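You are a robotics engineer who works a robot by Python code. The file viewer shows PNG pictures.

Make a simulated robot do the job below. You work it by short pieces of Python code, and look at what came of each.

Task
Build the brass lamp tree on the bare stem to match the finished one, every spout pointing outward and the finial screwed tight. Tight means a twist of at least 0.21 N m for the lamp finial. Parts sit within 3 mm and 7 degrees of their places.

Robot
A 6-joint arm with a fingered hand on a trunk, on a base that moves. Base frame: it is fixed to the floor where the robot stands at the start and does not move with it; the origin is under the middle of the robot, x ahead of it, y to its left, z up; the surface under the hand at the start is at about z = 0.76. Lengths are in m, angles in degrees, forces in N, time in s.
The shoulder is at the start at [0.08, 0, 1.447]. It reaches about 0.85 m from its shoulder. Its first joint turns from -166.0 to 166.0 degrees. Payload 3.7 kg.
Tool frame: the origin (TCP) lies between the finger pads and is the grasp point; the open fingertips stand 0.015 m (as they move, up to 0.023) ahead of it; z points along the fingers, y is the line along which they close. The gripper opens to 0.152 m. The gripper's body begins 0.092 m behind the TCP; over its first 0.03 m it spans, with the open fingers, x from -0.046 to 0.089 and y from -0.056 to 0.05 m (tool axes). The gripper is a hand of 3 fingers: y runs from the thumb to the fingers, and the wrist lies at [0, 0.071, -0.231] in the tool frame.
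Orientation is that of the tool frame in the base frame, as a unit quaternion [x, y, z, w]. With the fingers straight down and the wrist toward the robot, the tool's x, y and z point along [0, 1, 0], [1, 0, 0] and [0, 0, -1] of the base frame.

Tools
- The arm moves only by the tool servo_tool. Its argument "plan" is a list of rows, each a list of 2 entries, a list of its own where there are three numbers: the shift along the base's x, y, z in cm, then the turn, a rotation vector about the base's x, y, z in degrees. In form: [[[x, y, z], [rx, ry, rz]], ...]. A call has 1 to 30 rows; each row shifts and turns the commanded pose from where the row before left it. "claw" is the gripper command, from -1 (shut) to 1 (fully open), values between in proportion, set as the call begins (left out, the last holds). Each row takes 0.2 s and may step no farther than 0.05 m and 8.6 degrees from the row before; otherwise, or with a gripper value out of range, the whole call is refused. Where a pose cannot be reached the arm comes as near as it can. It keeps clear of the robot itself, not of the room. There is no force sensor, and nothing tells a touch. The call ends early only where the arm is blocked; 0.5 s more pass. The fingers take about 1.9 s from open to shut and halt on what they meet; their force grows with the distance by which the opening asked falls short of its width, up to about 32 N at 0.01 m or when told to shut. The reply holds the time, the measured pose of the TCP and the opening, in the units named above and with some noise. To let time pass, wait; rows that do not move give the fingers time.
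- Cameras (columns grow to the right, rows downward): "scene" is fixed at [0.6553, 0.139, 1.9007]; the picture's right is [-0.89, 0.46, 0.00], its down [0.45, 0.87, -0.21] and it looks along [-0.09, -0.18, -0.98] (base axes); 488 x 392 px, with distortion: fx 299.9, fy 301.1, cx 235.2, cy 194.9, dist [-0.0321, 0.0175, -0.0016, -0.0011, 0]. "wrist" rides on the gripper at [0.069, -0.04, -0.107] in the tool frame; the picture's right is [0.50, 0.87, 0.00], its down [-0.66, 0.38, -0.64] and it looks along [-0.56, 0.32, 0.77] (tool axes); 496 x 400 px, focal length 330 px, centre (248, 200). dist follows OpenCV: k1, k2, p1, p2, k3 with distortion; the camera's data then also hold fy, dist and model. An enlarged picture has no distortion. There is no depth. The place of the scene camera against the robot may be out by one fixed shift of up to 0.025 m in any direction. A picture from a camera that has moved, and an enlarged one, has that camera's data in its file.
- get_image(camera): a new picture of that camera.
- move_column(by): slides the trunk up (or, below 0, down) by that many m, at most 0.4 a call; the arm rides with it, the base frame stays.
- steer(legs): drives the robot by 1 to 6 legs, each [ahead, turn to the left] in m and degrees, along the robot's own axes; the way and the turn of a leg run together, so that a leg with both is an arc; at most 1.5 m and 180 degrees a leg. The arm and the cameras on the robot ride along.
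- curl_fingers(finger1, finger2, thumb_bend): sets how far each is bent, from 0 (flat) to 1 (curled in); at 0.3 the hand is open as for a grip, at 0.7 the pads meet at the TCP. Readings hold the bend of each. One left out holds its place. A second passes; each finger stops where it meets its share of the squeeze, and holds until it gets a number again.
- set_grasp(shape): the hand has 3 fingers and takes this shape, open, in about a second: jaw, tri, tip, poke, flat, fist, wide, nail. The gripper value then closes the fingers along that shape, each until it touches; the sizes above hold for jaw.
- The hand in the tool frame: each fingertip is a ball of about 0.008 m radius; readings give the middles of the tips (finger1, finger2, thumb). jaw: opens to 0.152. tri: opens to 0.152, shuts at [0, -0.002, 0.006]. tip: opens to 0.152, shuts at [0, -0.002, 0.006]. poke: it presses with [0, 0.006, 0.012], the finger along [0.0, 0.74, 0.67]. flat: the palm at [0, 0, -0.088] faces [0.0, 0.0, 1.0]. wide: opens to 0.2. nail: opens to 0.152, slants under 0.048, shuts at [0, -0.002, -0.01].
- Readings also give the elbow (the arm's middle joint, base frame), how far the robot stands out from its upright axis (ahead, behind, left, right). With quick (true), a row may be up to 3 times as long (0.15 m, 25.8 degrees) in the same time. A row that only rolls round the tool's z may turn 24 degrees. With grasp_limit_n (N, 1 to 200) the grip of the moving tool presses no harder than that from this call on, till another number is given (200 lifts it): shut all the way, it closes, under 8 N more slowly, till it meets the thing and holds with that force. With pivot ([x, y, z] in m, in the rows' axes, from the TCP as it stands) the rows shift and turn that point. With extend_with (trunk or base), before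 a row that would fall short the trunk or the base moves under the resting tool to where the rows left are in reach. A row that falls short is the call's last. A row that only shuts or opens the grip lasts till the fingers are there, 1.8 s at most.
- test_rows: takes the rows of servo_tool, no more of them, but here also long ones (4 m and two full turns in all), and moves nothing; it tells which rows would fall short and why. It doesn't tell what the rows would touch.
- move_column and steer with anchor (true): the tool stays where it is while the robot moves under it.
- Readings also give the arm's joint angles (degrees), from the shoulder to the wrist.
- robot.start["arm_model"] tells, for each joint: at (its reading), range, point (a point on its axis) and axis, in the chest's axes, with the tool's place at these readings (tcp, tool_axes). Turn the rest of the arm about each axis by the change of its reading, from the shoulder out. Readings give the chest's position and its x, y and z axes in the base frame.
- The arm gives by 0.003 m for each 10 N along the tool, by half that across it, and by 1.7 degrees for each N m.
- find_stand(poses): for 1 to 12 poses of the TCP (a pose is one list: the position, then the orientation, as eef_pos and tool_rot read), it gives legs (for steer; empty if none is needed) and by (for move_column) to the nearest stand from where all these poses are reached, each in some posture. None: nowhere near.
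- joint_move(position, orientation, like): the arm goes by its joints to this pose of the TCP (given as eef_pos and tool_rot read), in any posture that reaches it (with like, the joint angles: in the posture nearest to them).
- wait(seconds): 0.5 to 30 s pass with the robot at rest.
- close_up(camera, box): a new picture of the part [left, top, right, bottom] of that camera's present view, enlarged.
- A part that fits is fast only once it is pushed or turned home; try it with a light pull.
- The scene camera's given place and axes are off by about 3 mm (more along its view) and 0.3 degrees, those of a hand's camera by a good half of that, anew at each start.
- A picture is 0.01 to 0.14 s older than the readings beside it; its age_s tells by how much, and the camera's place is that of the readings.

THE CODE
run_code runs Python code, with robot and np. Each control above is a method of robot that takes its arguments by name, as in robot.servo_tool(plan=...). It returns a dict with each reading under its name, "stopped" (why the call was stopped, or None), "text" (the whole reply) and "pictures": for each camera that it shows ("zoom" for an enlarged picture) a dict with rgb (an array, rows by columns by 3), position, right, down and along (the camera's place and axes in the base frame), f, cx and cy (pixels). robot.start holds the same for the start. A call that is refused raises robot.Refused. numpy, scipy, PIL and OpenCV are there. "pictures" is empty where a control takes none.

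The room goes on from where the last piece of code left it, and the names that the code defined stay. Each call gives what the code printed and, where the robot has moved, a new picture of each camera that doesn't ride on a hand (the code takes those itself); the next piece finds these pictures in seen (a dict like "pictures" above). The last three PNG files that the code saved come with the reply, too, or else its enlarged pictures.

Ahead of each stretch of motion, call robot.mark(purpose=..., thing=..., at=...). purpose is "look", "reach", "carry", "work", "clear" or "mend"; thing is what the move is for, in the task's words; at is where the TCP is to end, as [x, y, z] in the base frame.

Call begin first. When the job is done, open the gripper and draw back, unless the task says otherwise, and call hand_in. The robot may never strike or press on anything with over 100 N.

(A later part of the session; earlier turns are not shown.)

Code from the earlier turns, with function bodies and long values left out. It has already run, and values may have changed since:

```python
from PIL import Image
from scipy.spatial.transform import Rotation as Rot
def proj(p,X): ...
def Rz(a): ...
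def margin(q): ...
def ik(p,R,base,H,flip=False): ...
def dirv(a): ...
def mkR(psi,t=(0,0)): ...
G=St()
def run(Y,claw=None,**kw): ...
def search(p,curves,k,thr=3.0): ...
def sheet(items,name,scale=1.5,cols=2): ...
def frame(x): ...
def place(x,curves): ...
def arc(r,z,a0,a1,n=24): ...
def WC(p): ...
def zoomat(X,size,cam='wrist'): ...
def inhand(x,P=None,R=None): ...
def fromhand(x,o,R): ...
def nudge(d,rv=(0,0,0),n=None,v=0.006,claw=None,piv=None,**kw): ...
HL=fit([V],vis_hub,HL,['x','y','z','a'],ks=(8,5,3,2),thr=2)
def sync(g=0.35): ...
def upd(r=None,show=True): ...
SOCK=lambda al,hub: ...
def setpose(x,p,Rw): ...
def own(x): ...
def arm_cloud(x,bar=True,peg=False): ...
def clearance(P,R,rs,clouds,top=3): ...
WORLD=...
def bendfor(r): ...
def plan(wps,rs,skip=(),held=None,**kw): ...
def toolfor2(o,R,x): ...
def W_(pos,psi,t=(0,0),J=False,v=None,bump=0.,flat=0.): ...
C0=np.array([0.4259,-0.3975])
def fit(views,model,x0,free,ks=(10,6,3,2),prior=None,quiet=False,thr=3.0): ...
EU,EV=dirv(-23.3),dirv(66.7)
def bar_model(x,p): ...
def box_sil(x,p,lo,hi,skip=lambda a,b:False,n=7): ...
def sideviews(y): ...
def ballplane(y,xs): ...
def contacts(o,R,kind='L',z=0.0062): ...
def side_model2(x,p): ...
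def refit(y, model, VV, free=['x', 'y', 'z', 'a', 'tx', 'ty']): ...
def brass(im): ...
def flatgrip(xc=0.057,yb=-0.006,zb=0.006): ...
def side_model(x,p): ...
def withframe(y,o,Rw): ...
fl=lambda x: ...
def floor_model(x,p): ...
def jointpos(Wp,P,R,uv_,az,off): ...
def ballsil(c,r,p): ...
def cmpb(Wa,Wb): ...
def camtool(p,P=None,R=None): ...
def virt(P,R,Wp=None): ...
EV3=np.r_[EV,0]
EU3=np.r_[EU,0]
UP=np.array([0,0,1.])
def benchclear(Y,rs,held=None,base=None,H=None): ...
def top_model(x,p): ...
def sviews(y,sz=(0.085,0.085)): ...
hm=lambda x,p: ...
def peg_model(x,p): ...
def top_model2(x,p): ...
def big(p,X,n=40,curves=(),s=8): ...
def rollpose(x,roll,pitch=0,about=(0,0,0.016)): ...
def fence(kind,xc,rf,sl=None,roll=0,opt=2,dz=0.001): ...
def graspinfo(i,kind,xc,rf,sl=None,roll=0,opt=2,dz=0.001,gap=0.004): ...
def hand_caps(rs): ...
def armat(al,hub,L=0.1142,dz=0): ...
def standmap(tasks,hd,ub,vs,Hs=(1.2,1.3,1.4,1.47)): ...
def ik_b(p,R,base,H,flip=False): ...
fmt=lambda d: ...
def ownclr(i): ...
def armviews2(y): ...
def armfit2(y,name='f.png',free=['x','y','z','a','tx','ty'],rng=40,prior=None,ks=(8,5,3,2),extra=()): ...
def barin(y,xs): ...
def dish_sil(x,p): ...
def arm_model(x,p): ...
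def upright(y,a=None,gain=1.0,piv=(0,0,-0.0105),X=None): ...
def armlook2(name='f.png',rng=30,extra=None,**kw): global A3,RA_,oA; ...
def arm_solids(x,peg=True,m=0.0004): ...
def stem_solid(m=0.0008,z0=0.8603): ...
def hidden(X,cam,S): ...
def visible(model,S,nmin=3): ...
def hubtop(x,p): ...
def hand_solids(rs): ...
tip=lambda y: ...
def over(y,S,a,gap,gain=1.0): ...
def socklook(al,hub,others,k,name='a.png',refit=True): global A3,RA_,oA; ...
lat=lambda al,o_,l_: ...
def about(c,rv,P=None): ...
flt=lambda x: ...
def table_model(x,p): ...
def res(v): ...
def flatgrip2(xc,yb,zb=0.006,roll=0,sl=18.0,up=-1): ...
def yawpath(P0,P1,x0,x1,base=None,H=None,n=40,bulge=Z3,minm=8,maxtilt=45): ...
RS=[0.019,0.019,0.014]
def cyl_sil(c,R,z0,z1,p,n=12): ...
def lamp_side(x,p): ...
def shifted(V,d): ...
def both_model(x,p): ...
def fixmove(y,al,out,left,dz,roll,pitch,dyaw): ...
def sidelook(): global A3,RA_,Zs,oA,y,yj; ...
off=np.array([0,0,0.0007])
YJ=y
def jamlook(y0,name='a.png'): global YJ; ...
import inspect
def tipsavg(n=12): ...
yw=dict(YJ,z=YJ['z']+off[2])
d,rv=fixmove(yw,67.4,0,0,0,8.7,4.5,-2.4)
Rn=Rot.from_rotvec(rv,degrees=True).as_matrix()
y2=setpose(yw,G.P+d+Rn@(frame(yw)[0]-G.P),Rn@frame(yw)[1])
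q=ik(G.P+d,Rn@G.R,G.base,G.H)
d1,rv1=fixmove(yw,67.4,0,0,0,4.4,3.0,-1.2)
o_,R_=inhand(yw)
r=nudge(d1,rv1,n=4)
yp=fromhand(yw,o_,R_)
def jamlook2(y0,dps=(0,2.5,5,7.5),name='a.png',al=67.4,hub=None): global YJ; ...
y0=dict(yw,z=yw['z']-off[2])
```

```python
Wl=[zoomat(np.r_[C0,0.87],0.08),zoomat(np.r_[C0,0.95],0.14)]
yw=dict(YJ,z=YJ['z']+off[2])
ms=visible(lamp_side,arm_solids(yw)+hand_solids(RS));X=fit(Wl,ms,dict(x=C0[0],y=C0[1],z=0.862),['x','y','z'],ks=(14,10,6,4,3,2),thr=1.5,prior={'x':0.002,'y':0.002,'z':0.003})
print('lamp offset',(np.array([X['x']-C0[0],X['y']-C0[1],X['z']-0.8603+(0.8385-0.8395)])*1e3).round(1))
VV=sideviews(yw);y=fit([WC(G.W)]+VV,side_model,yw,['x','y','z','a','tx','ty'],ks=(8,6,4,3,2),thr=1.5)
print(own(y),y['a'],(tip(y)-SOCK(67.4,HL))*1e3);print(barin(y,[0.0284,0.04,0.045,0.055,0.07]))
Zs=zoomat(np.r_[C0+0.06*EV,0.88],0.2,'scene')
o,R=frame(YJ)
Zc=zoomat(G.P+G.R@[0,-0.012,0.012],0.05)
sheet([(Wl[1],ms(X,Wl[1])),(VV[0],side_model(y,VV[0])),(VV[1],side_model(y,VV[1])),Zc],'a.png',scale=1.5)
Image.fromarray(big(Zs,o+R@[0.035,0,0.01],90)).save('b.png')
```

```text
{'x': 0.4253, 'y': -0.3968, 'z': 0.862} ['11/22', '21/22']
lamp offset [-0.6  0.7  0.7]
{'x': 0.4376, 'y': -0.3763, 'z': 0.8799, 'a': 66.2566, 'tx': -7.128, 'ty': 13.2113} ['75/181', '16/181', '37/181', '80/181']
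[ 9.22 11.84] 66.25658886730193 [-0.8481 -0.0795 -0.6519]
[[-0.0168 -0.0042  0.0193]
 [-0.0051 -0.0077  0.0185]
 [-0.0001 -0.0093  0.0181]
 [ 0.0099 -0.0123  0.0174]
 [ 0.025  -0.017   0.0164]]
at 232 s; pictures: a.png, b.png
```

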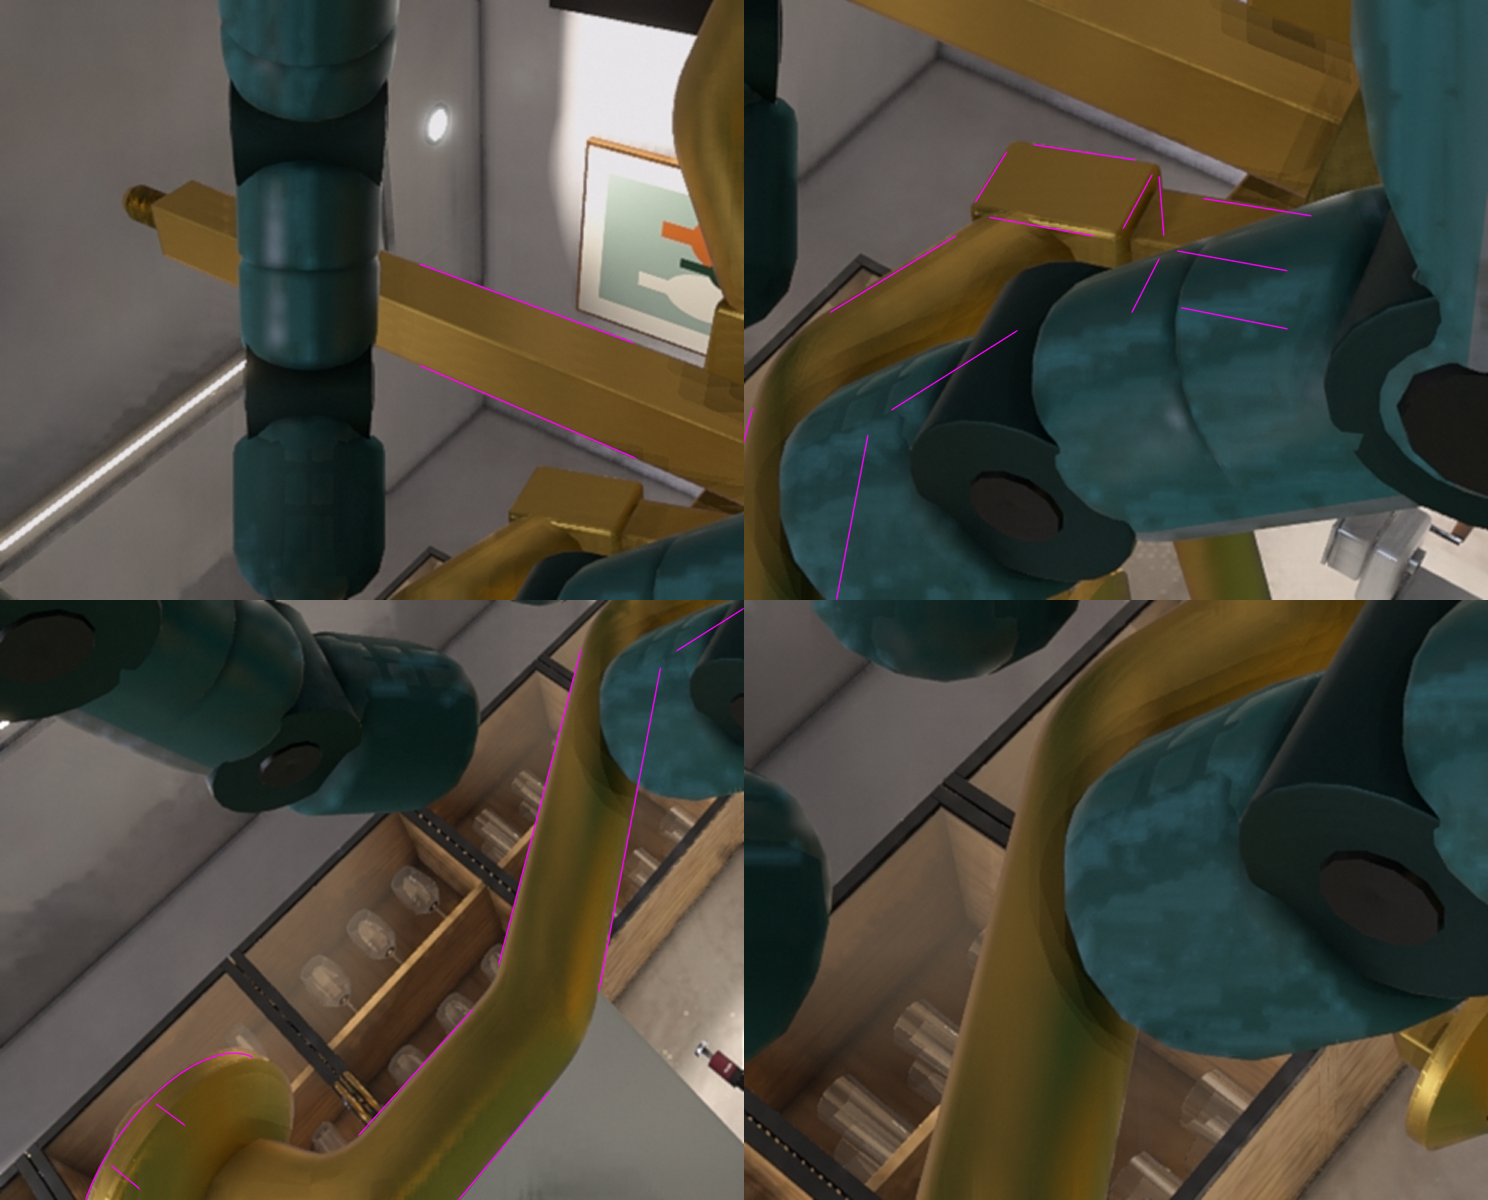

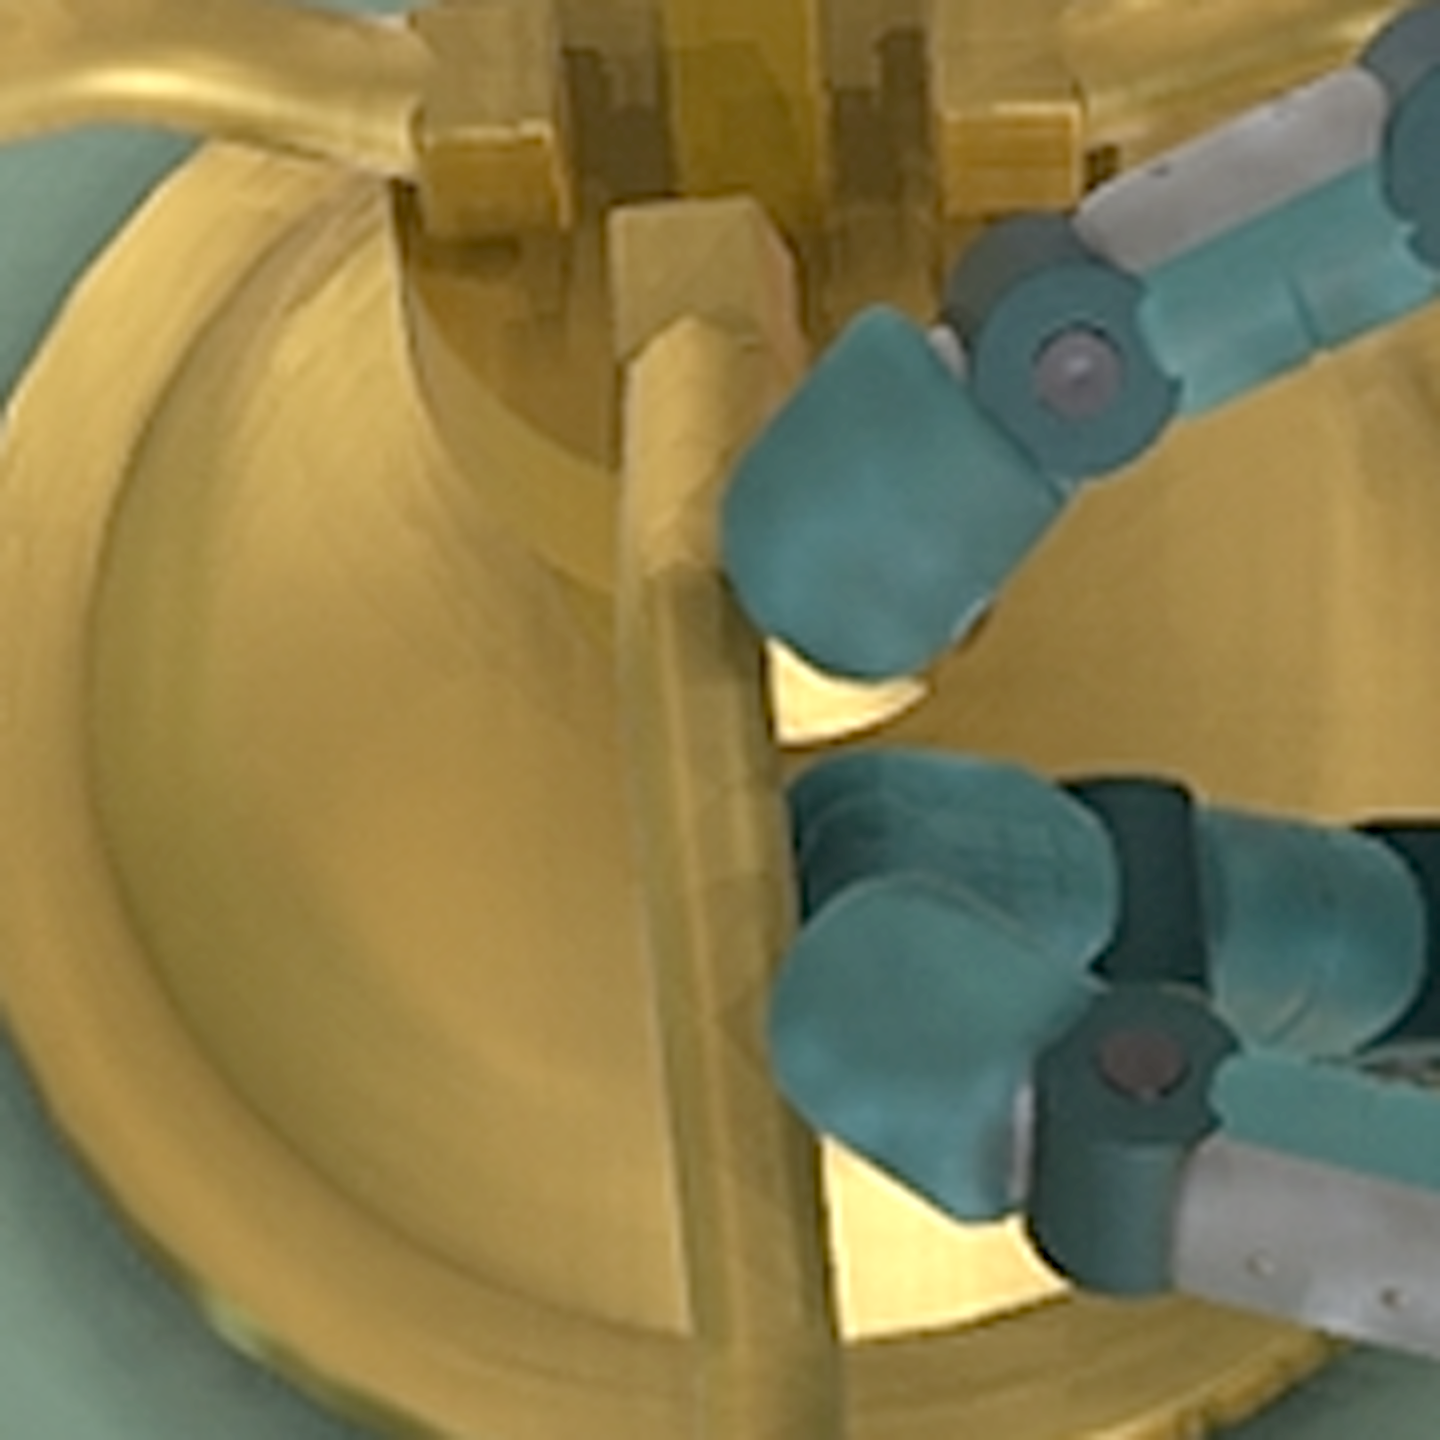

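```python
W0=G.W
r=robot.wait(seconds=0.5);upd(r);print(r['fingertips'],r['bend'],r['eef_pos'])
jamlook2(YJ,dps=(0,2.5))
Image.fromarray(np.concatenate([W0['rgb'][::-1,::-1],G.W['rgb'][::-1,::-1],np.clip(np.abs(W0['rgb'].astype(int)-G.W['rgb'])*4,0,255).astype(np.uint8)[::-1,::-1]],1)).save('b.png')
```

```text
t=232.2 P=[ 0.4394 -0.3247  0.8926] psi=-8.1 tilt=[-33.5 -90.6] w=0.011 H=1.190 q=[-24, 10, 0, 104, 47, -79, -66]
[[0.0165, 0.0083, 0.0058], [-0.0157, 0.0088, 0.0071], [-0.0006, -0.0122, 0.0081]] [0.65, 0.64, 0.7] [0.4397, -0.3247, 0.8927]
221 out 0.4 left 0.1 up -1.7 65.2 [ 9.35 12.26]
212 out 0.4 left 0.2 up -1.5 65.2 [ 9.49 12.39]
207 out 0.4 left 0.1 up -1.5 65.2 [ 9.26 12.37]
[[-0.0156 -0.0023  0.0231]
 [-0.004  -0.0059  0.0224]
 [ 0.011  -0.0107  0.0215]
 [ 0.026  -0.0154  0.0207]] [[0.0165, 0.0083, 0.0058], [-0.0157, 0.0088, 0.0071], [-0.0006, -0.0122, 0.0081]]
at 233 s; pictures: scene, a.png, b.png
```

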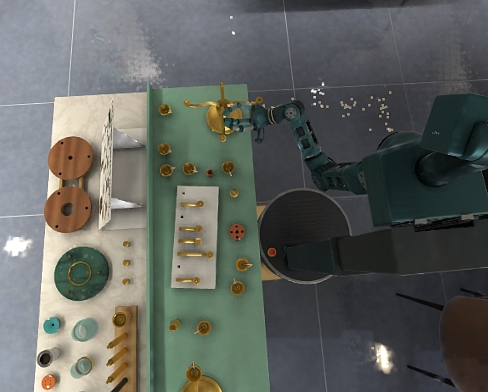

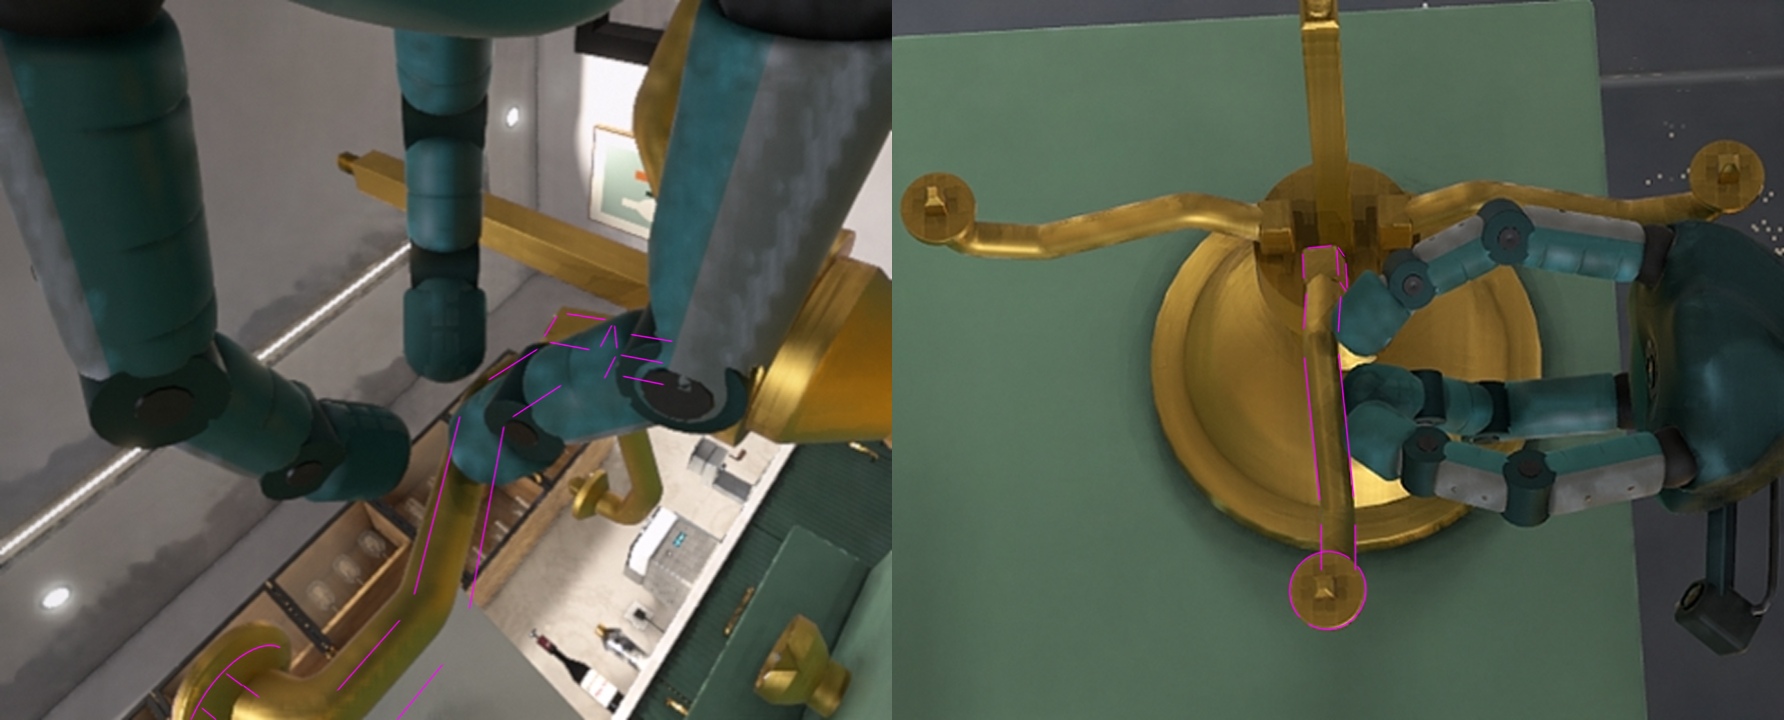

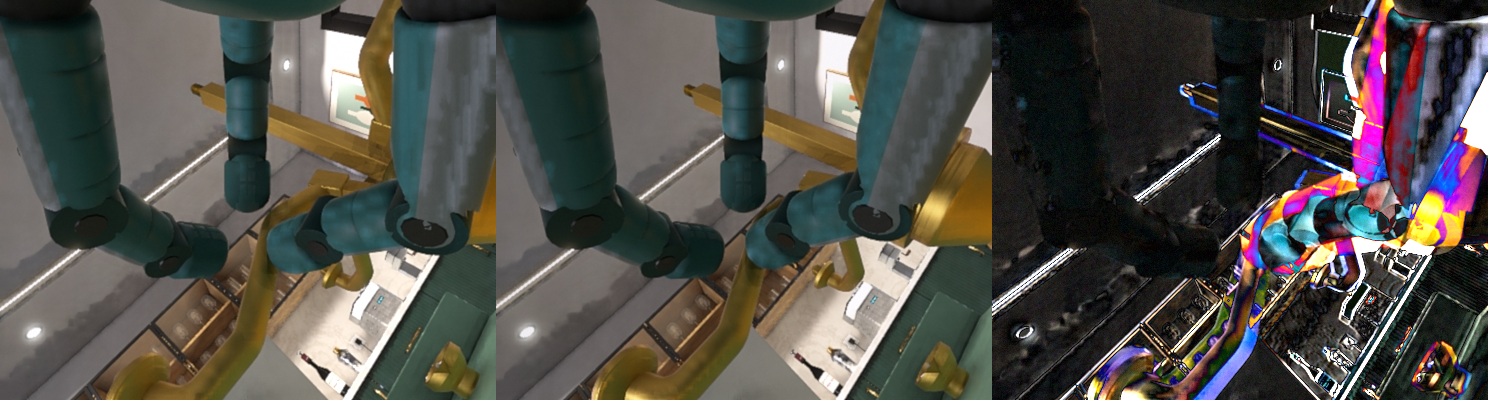

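```python
Wl=[zoomat(np.r_[C0,0.85],0.1),zoomat(np.r_[C0,0.95],0.14)]
yw=dict(YJ,z=YJ['z']+off[2])
ms=visible(lamp_side,arm_solids(yw)+hand_solids(RS));X=fit(Wl,ms,dict(x=C0[0],y=C0[1],z=0.862),['x','y','z'],ks=(14,10,6,4,3,2),thr=1.5,prior={'x':0.002,'y':0.002,'z':0.003})
print('lamp offset',(np.array([X['x']-C0[0],X['y']-C0[1],X['z']-0.8603+(0.8385-0.8395)])*1e3).round(1))
jamlook2(YJ,dps=(-5,-3,-1.5))
Zs=zoomat(np.r_[C0+0.06*EV,0.88],0.2,'scene');o,R=frame(YJ)
Image.fromarray(big(Zs,o+R@[0.035,0,0.01],70,s=6)).save('b.png')
sheet([(Wl[0],ms(X,Wl[0])),(Wl[1],ms(X,Wl[1]))],'c.png')
```

```text
{'x': 0.4262, 'y': -0.397, 'z': 0.8628} ['22/27', '22/27']
lamp offset [0.3 0.5 1.5]
203 out 0.4 left 0.3 up -1.7 65.2 [ 9.56 12.28]
156 out 2.1 left -1.2 up -2.0 65.7 [7.12 9.16]
151 out 2.2 left -1.5 up -2.0 65.8 [6.73 9.2 ]
[[-0.0156 -0.0023  0.0231]
 [-0.004  -0.0059  0.0225]
 [ 0.011  -0.0107  0.0215]
 [ 0.026  -0.0155  0.0206]] [[0.0165, 0.0083, 0.0058], [-0.0157, 0.0088, 0.0071], [-0.0006, -0.0122, 0.0081]]
at 233 s; pictures: a.png, b.png, c.png
```

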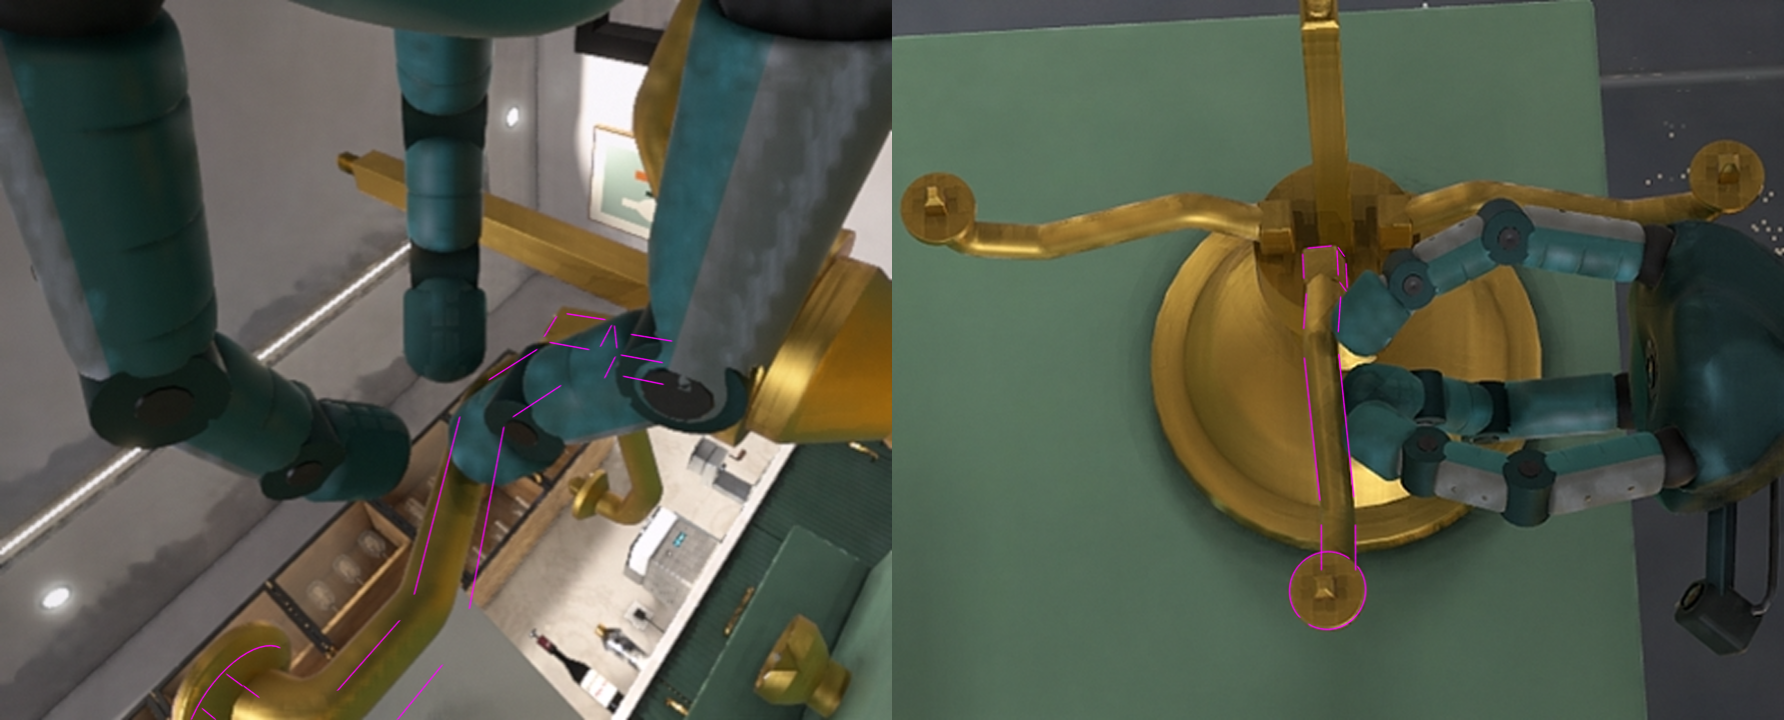

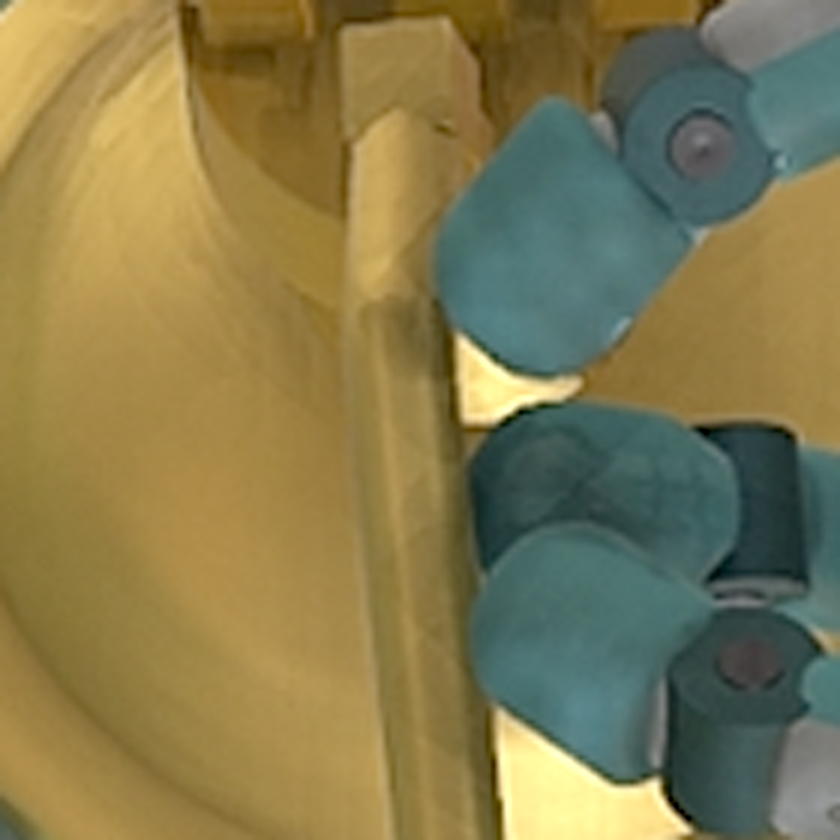

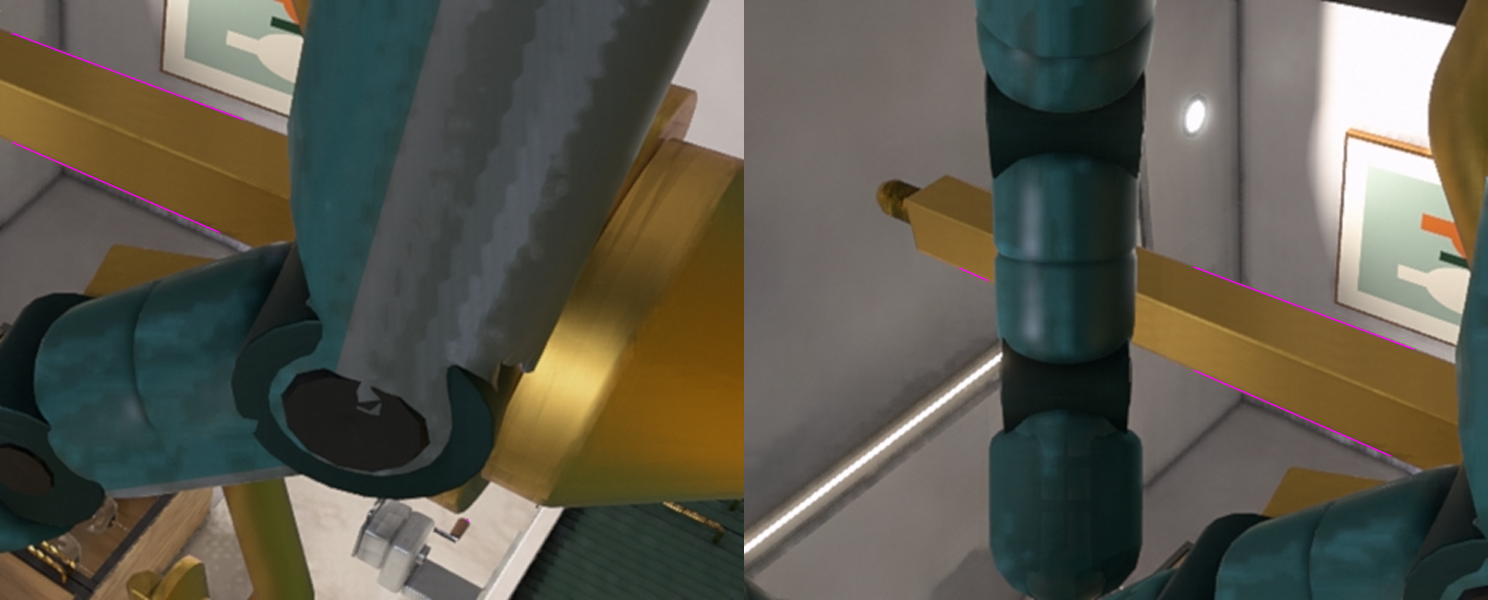

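```python
W1=G.W
r=robot.get_image(camera='wrist');print(r['text'],r['taken'],{k:v for k,v in r['pictures']['wrist'].items() if k!='rgb'})
upd();print(G.P)
jamlook2(YJ,dps=(-2,0,2))
Image.fromarray(np.concatenate([W1['rgb'][::-1,::-1],G.W['rgb'][::-1,::-1],np.clip(np.abs(W1['rgb'].astype(int)-G.W['rgb'])*4,0,255).astype(np.uint8)[::-1,::-1]],1)).save('b.png')
```

```text
taken  {'position': array([ 0.3686, -0.2353,  0.8286]), 'right': array([0.1503, 0.6622, 0.7341]), 'down': array([-0.851 , -0.2911,  0.4369]), 'along': array([ 0.5031, -0.6904,  0.5198]), 'f': 329.9, 'cx': 248.0, 'cy': 200.0, 'age_s': 0.047}
t=232.2 P=[ 0.4421 -0.3252  0.8947] psi=-7.8 tilt=[-33.3 -90.8] w=0.011 H=1.190 q=[-24, 10, 0, 104, 47, -79, -66]
[ 0.4421 -0.3252  0.8947]
251 out 0.4 left 0.2 up -1.8 65.3 [ 9.48 12.2 ]
249 out 0.4 left 0.1 up -1.9 65.3 [ 9.36 12.17]
249 out 0.4 left 0.1 up -1.8 65.3 [ 9.37 12.22]
[[-0.0157 -0.0043  0.0202]
 [-0.0041 -0.0078  0.0195]
 [ 0.0109 -0.0126  0.0186]
 [ 0.026  -0.0173  0.0177]] [[0.0165, 0.0083, 0.0058], [-0.0157, 0.0088, 0.0071], [-0.0006, -0.0122, 0.0081]]
at 233 s; pictures: a.png, b.png
```

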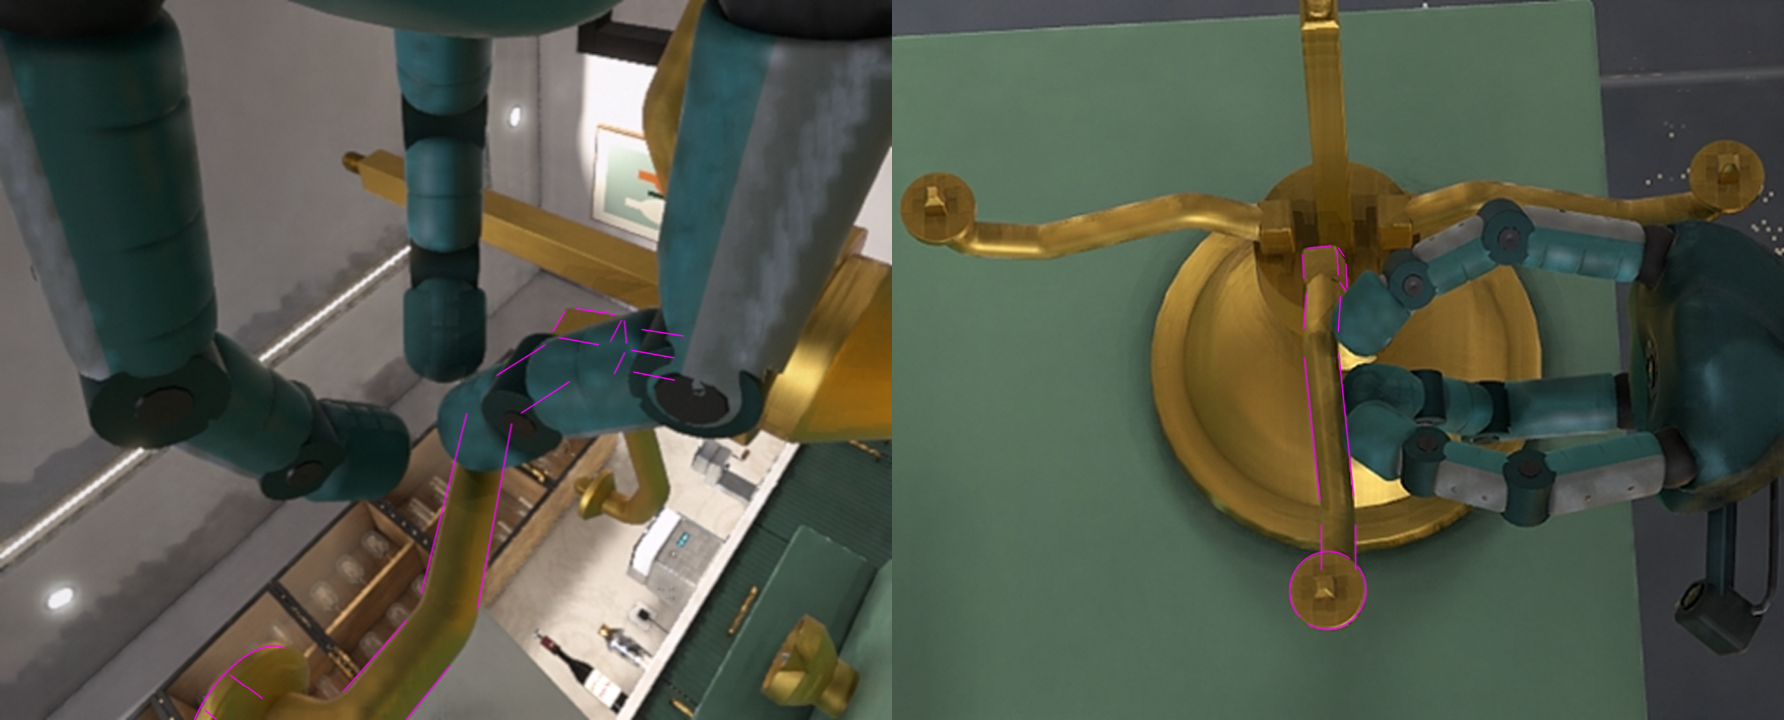

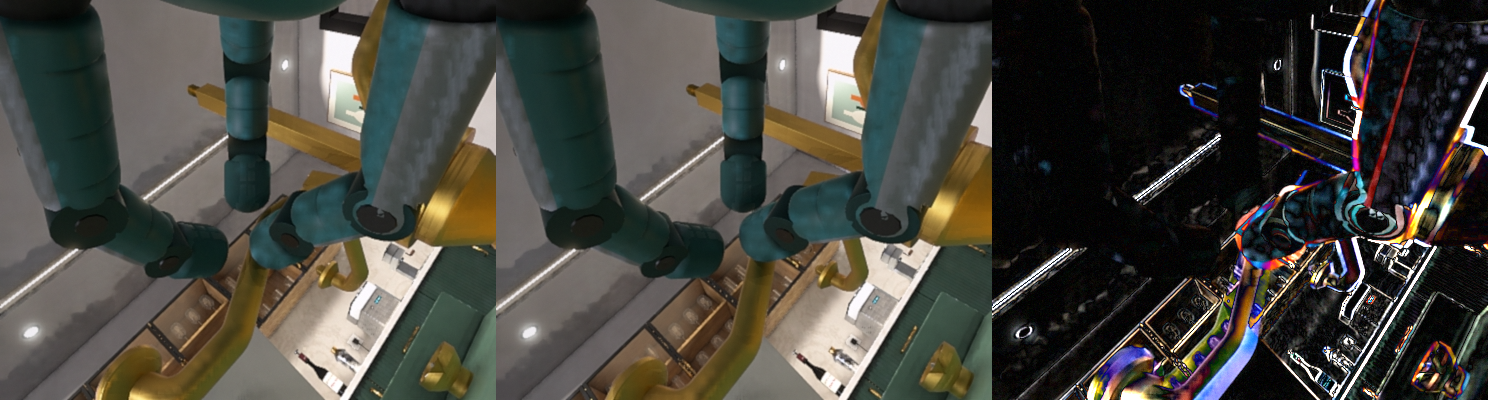

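```python
yw=dict(YJ,z=YJ['z']+off[2])
oG,RG=flatgrip2(0.057,-0.0045,0.0062)
Pg,psg,tg=toolfor2(oG,RG,yw);Rg=mkR(psg,tg)
print(Pg,psg,tg,Rg.round(2))
Ppre=Pg+Rg@[0,0.0015,-0.019]
back=G.cmd[:3]-G.R[:,2]*0.006
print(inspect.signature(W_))
WORLD['a6']=arm_cloud(yw)
Y,ok,c=plan([W_(back,G.cmd[3],G.cmd[4:]),W_(Ppre,psg,tg)],[0.018,0.018,0.010],vmax=0.012,wmax=6)
Y2,ok,c=plan([W_(Pg,psg,tg)],[0.018,0.018,0.03],start=Y[-1],skip=('a6',));benchclear(Y2,[0.018,0.018,0.03])
for y_ in Y: print(y_.round(4),clearance(y_[:3],mkR(y_[3],y_[4:]),[0.018,0.018,0.010],{'a6':WORLD['a6']},2))
```

```text
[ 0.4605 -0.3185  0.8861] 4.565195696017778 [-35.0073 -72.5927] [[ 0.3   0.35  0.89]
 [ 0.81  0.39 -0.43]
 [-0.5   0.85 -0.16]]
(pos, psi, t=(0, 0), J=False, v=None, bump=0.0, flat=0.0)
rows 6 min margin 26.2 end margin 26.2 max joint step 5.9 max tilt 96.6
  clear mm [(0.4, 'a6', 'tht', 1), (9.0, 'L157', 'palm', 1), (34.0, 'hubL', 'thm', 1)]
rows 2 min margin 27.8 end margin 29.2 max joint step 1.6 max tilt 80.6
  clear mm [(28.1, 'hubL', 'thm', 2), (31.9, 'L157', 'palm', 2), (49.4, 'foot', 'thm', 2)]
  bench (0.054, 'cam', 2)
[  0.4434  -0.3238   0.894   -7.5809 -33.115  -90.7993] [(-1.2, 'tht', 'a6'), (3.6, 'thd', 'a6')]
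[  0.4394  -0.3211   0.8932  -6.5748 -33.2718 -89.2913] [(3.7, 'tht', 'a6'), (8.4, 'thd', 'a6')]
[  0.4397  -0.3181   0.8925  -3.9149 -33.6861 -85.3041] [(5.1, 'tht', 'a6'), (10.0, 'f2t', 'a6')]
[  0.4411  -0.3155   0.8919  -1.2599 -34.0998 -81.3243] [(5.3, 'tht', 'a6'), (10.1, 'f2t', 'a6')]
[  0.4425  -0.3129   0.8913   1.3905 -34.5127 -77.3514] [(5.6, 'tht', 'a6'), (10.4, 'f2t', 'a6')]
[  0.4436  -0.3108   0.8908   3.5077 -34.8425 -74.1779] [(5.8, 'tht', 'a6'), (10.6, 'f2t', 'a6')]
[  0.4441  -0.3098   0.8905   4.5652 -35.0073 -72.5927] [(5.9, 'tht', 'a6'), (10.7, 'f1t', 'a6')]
at 233 s; pictures: none, as the robot has not moved
```

```python
robot.mark(purpose='mend',thing='long arm',at=[float(v) for v in Pg])
r=run(Y);sync()
r=robot.curl_fingers(thumb_bend=bendfor(0.030));upd(r);print(r['fingertips'],r['bend'])
jamlook2(YJ,dps=(0,2))
```

```text
t=234.1 P=[ 0.443  -0.3102  0.8913] psi=4.2 tilt=[-35.2 -72.6] w=0.0111 H=1.190 q=[-32, 7, 0, 121, 20, -84, -64]
  lag mm/deg [-1.2 -0.3  0.7] [-0.32 -0.2   0.03]
t=235.5 P=[ 0.4431 -0.3101  0.8914] psi=4.2 tilt=[-35.2 -72.7] w=0.0278 H=1.190 q=[-32, 7, 0, 121, 20, -84, -64]
[[0.0165, 0.0083, 0.0058], [-0.0157, 0.0088, 0.0071], [-0.0003, -0.0311, 0.0056]] [0.65, 0.64, 0.58]
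137 out 0.1 left -1.8 up -3.8 67.1 [ 0.64 11.21]
137 out 2.0 left -0.6 up -6.3 66.0 [ 1.73 12.59]
134 out 2.7 left -1.6 up -8.9 67.1 [1.13 8.54]
[[-0.029  -0.0081  0.0209]
 [-0.0168 -0.0079  0.0212]
 [-0.001  -0.0077  0.0217]
 [ 0.0147 -0.0075  0.0221]] [[0.0165, 0.0083, 0.0058], [-0.0157, 0.0088, 0.0071], [-0.0003, -0.0311, 0.0056]]
at 236 s; pictures: scene, a.png
```

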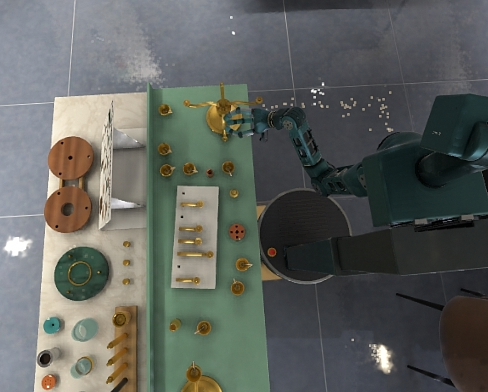

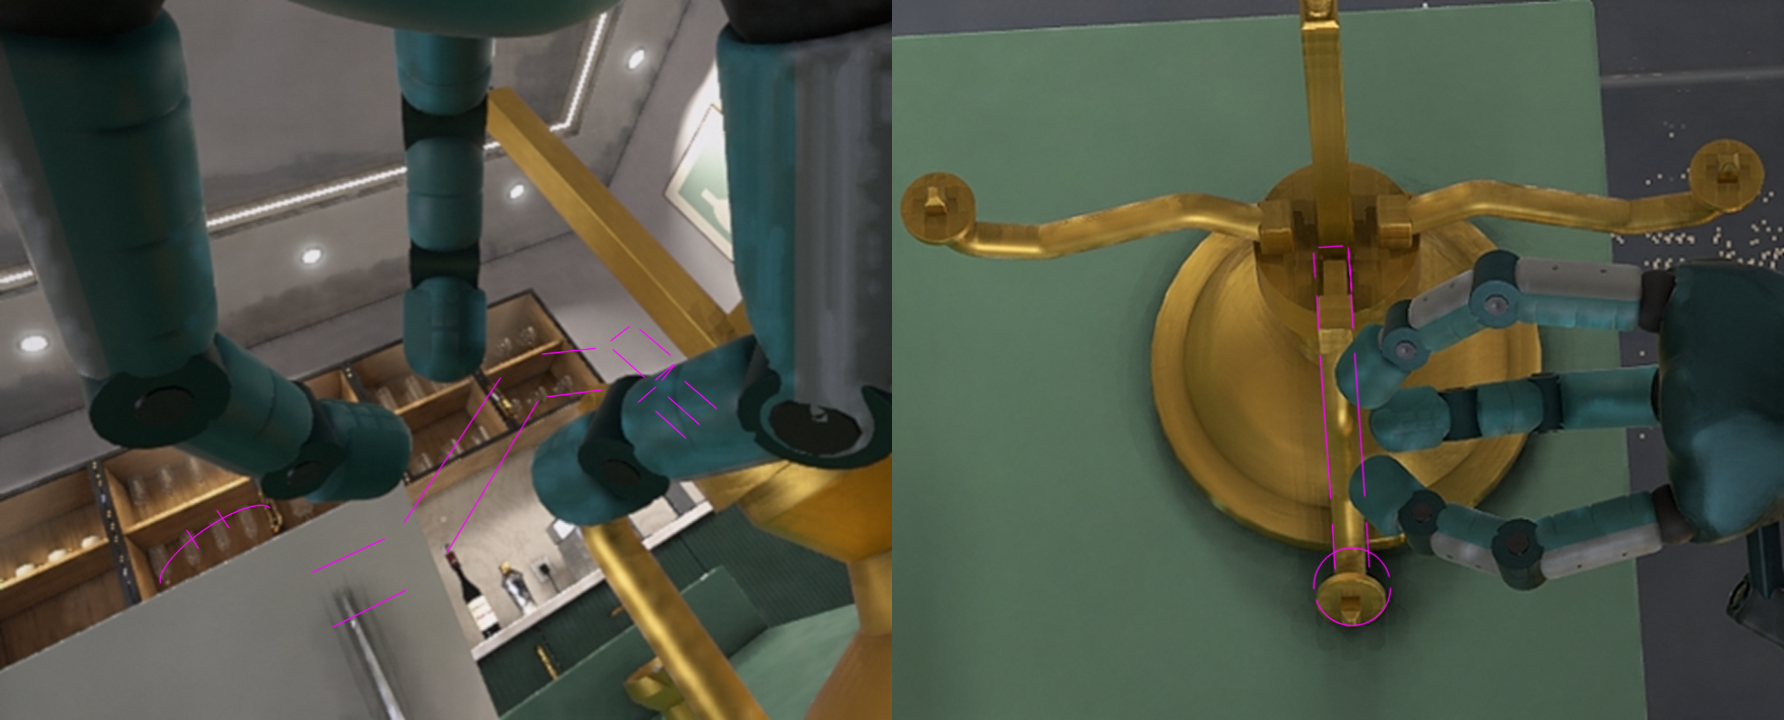

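```python
upd()
Zs=zoomat(np.r_[C0+0.06*EV,0.83],0.2,'scene');Wq=WC(G.W)
Image.fromarray(big(Zs,np.r_[C0+0.07*EV,0.83],140,s=4)).save('b.png')
best=[]
for pit in (40,45,50,55,60,65):
    R2=Rz(67.4)@Rot.from_rotvec([0,pit,0],degrees=True).as_matrix();c=SOCK(67.4,HL)+UP*0.001
    y=setpose(YJ,c-R2@[0,0,-0.021],R2);best.append(y)
    cl=arm_cloud(y);print(pit,(cl[:,2]-cl[:,3]).min().round(4),((cl[np.argmin(cl[:,2]-cl[:,3]),:2]-C0)@EV).round(4))
sheet([(Wq,sum([side_model(y,Wq) for y in best[2:5]],[])),(Zs,sum([both_model(y,Zs) for y in best[2:5]],[]))],'a.png',scale=1.8)
```

```text
t=235.5 P=[ 0.4431 -0.3101  0.8914] psi=4.2 tilt=[-35.2 -72.7] w=0.0278 H=1.190 q=[-32, 7, 0, 121, 20, -84, -64]
40 0.8122 0.1243
45 0.8033 0.12
50 0.7948 0.1151
55 0.7868 0.1094
60 0.7778 0.1294
65 0.7686 0.1219
at 236 s; pictures: b.png, a.png
```

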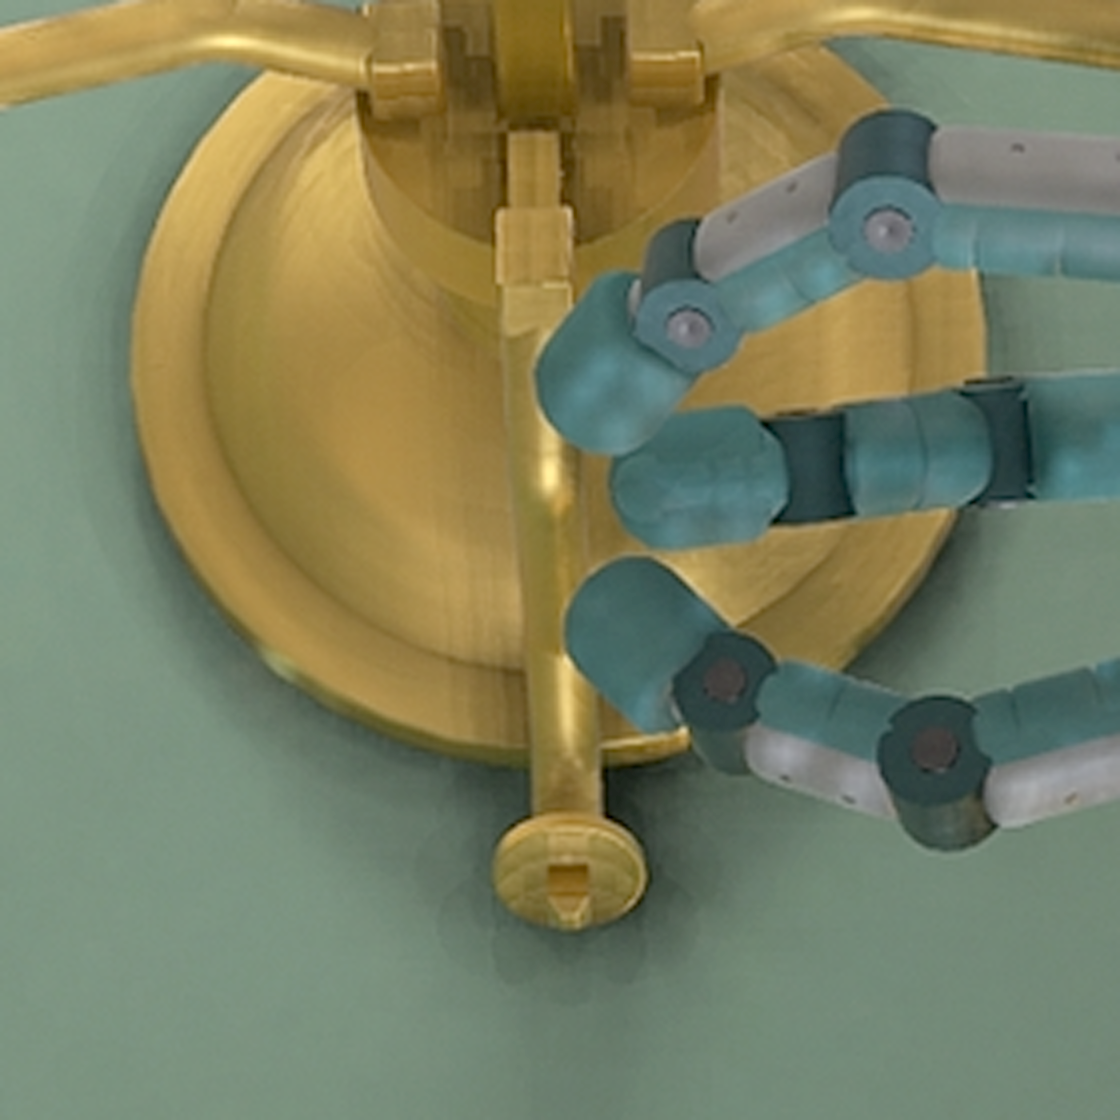

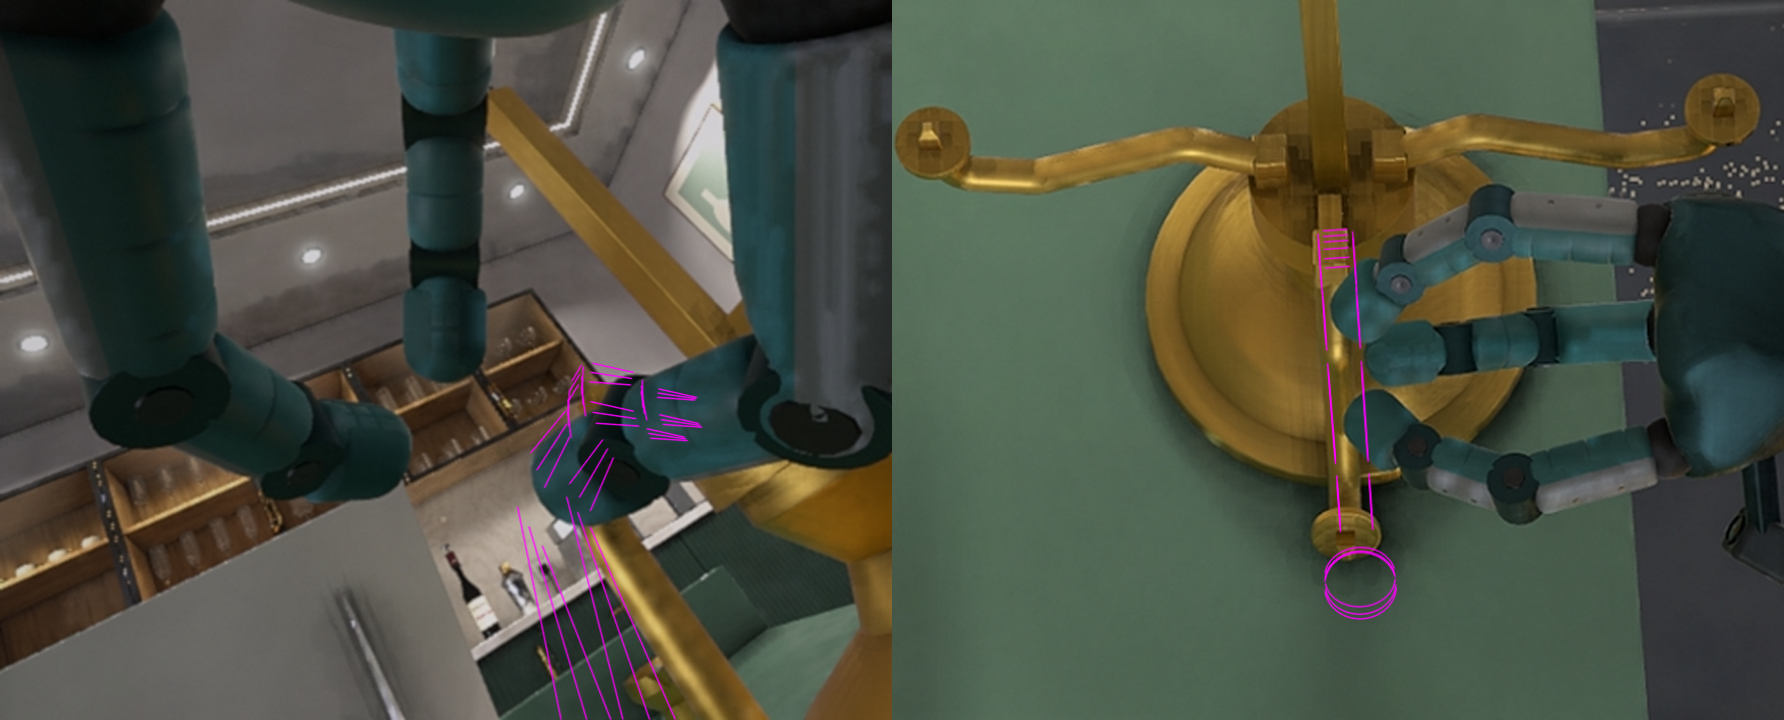

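```python
def lean_model(x,p):
    hw=x['hw']/2;pw=0.004;L=x['L'];cs=[]
    if p['position'][2]>1.8:
        cs+=box_sil(x,p,(-hw,-hw,0),(hw,hw,x['hh']),lambda A,B: A[0]<0 and B[0]<0)
        cs+=box_sil(x,p,(-pw,-pw,-0.018),(pw,pw,-0.003),lambda A,B: abs(A[2]-B[2])<1e-6)
        cs+=[np.array([L,0,0])+arc(x['Rd'],x['hd'],-130,130,40)]
        cs=place(x,cs)
        return cs+bar_model(x,p)
    return bar_model(x,p)
res=[]
Zw=zoomat(np.r_[C0+0.075*EV,0.83],0.09)
for pit in (66,70,74,78):
    R2=Rz(66)@Rot.from_rotvec([0,pit,0],degrees=True).as_matrix();c=SOCK(67.4,HL)+UP*0.002-EV3*0.003+EU3*0.001
    y=setpose(YJ,c-R2@[0,0,-0.021],R2)
    y=fit([Zs,shifted(Wq,-off),shifted(Zw,-off)],visible(lean_model,hand_solids([0.018,0.018,0.031])),y,['x','y','z','a','tx','ty'],ks=(14,10,6,4,3,2),thr=1.5)
    cl=arm_cloud(y);o,R=frame(y);print(pit,(cl[:,2]-cl[:,3]).min().round(4),((tip(y)-SOCK(67.4,HL))*1e3).round(1),R.round(2).tolist());res.append(y)
y=res[1]
sheet([(Wq,lean_model(y,Wq)),(Zs,lean_model(y,Zs))],'a.png',scale=1.8)
```

```text
{'x': 0.4433, 'y': -0.3602, 'z': 0.8892, 'a': 65.4602, 'tx': -65.6864, 'ty': 30.3122} ['100/163', '16/70', '8/70']
66 0.7779 [ 1.2  0.4 22.5] [[0.12, -0.91, 0.4], [0.28, 0.42, 0.87], [-0.95, 0.0, 0.3]]
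{'x': 0.4432, 'y': -0.3605, 'z': 0.8892, 'a': 65.3961, 'tx': -65.3356, 'ty': 30.3482} ['105/163', '14/70', '9/70']
70 0.7782 [ 1.1  0.1 22.4] [[0.12, -0.91, 0.4], [0.28, 0.42, 0.86], [-0.95, 0.01, 0.31]]
{'x': 0.4401, 'y': -0.3683, 'z': 0.8685, 'a': 65.6314, 'tx': -65.5315, 'ty': 29.7303} ['100/162', '27/67', '24/67']
74 0.7577 [-1.9 -7.8  1.7] [[0.13, -0.91, 0.39], [0.28, 0.41, 0.87], [-0.95, 0.0, 0.31]]
{'x': 0.4401, 'y': -0.3682, 'z': 0.8684, 'a': 65.6491, 'tx': -65.7243, 'ty': 29.7601} ['103/161', '26/67', '22/67']
78 0.7573 [-1.8 -7.6  1.7] [[0.13, -0.91, 0.39], [0.28, 0.41, 0.87], [-0.95, 0.0, 0.31]]
at 236 s; pictures: a.png
```

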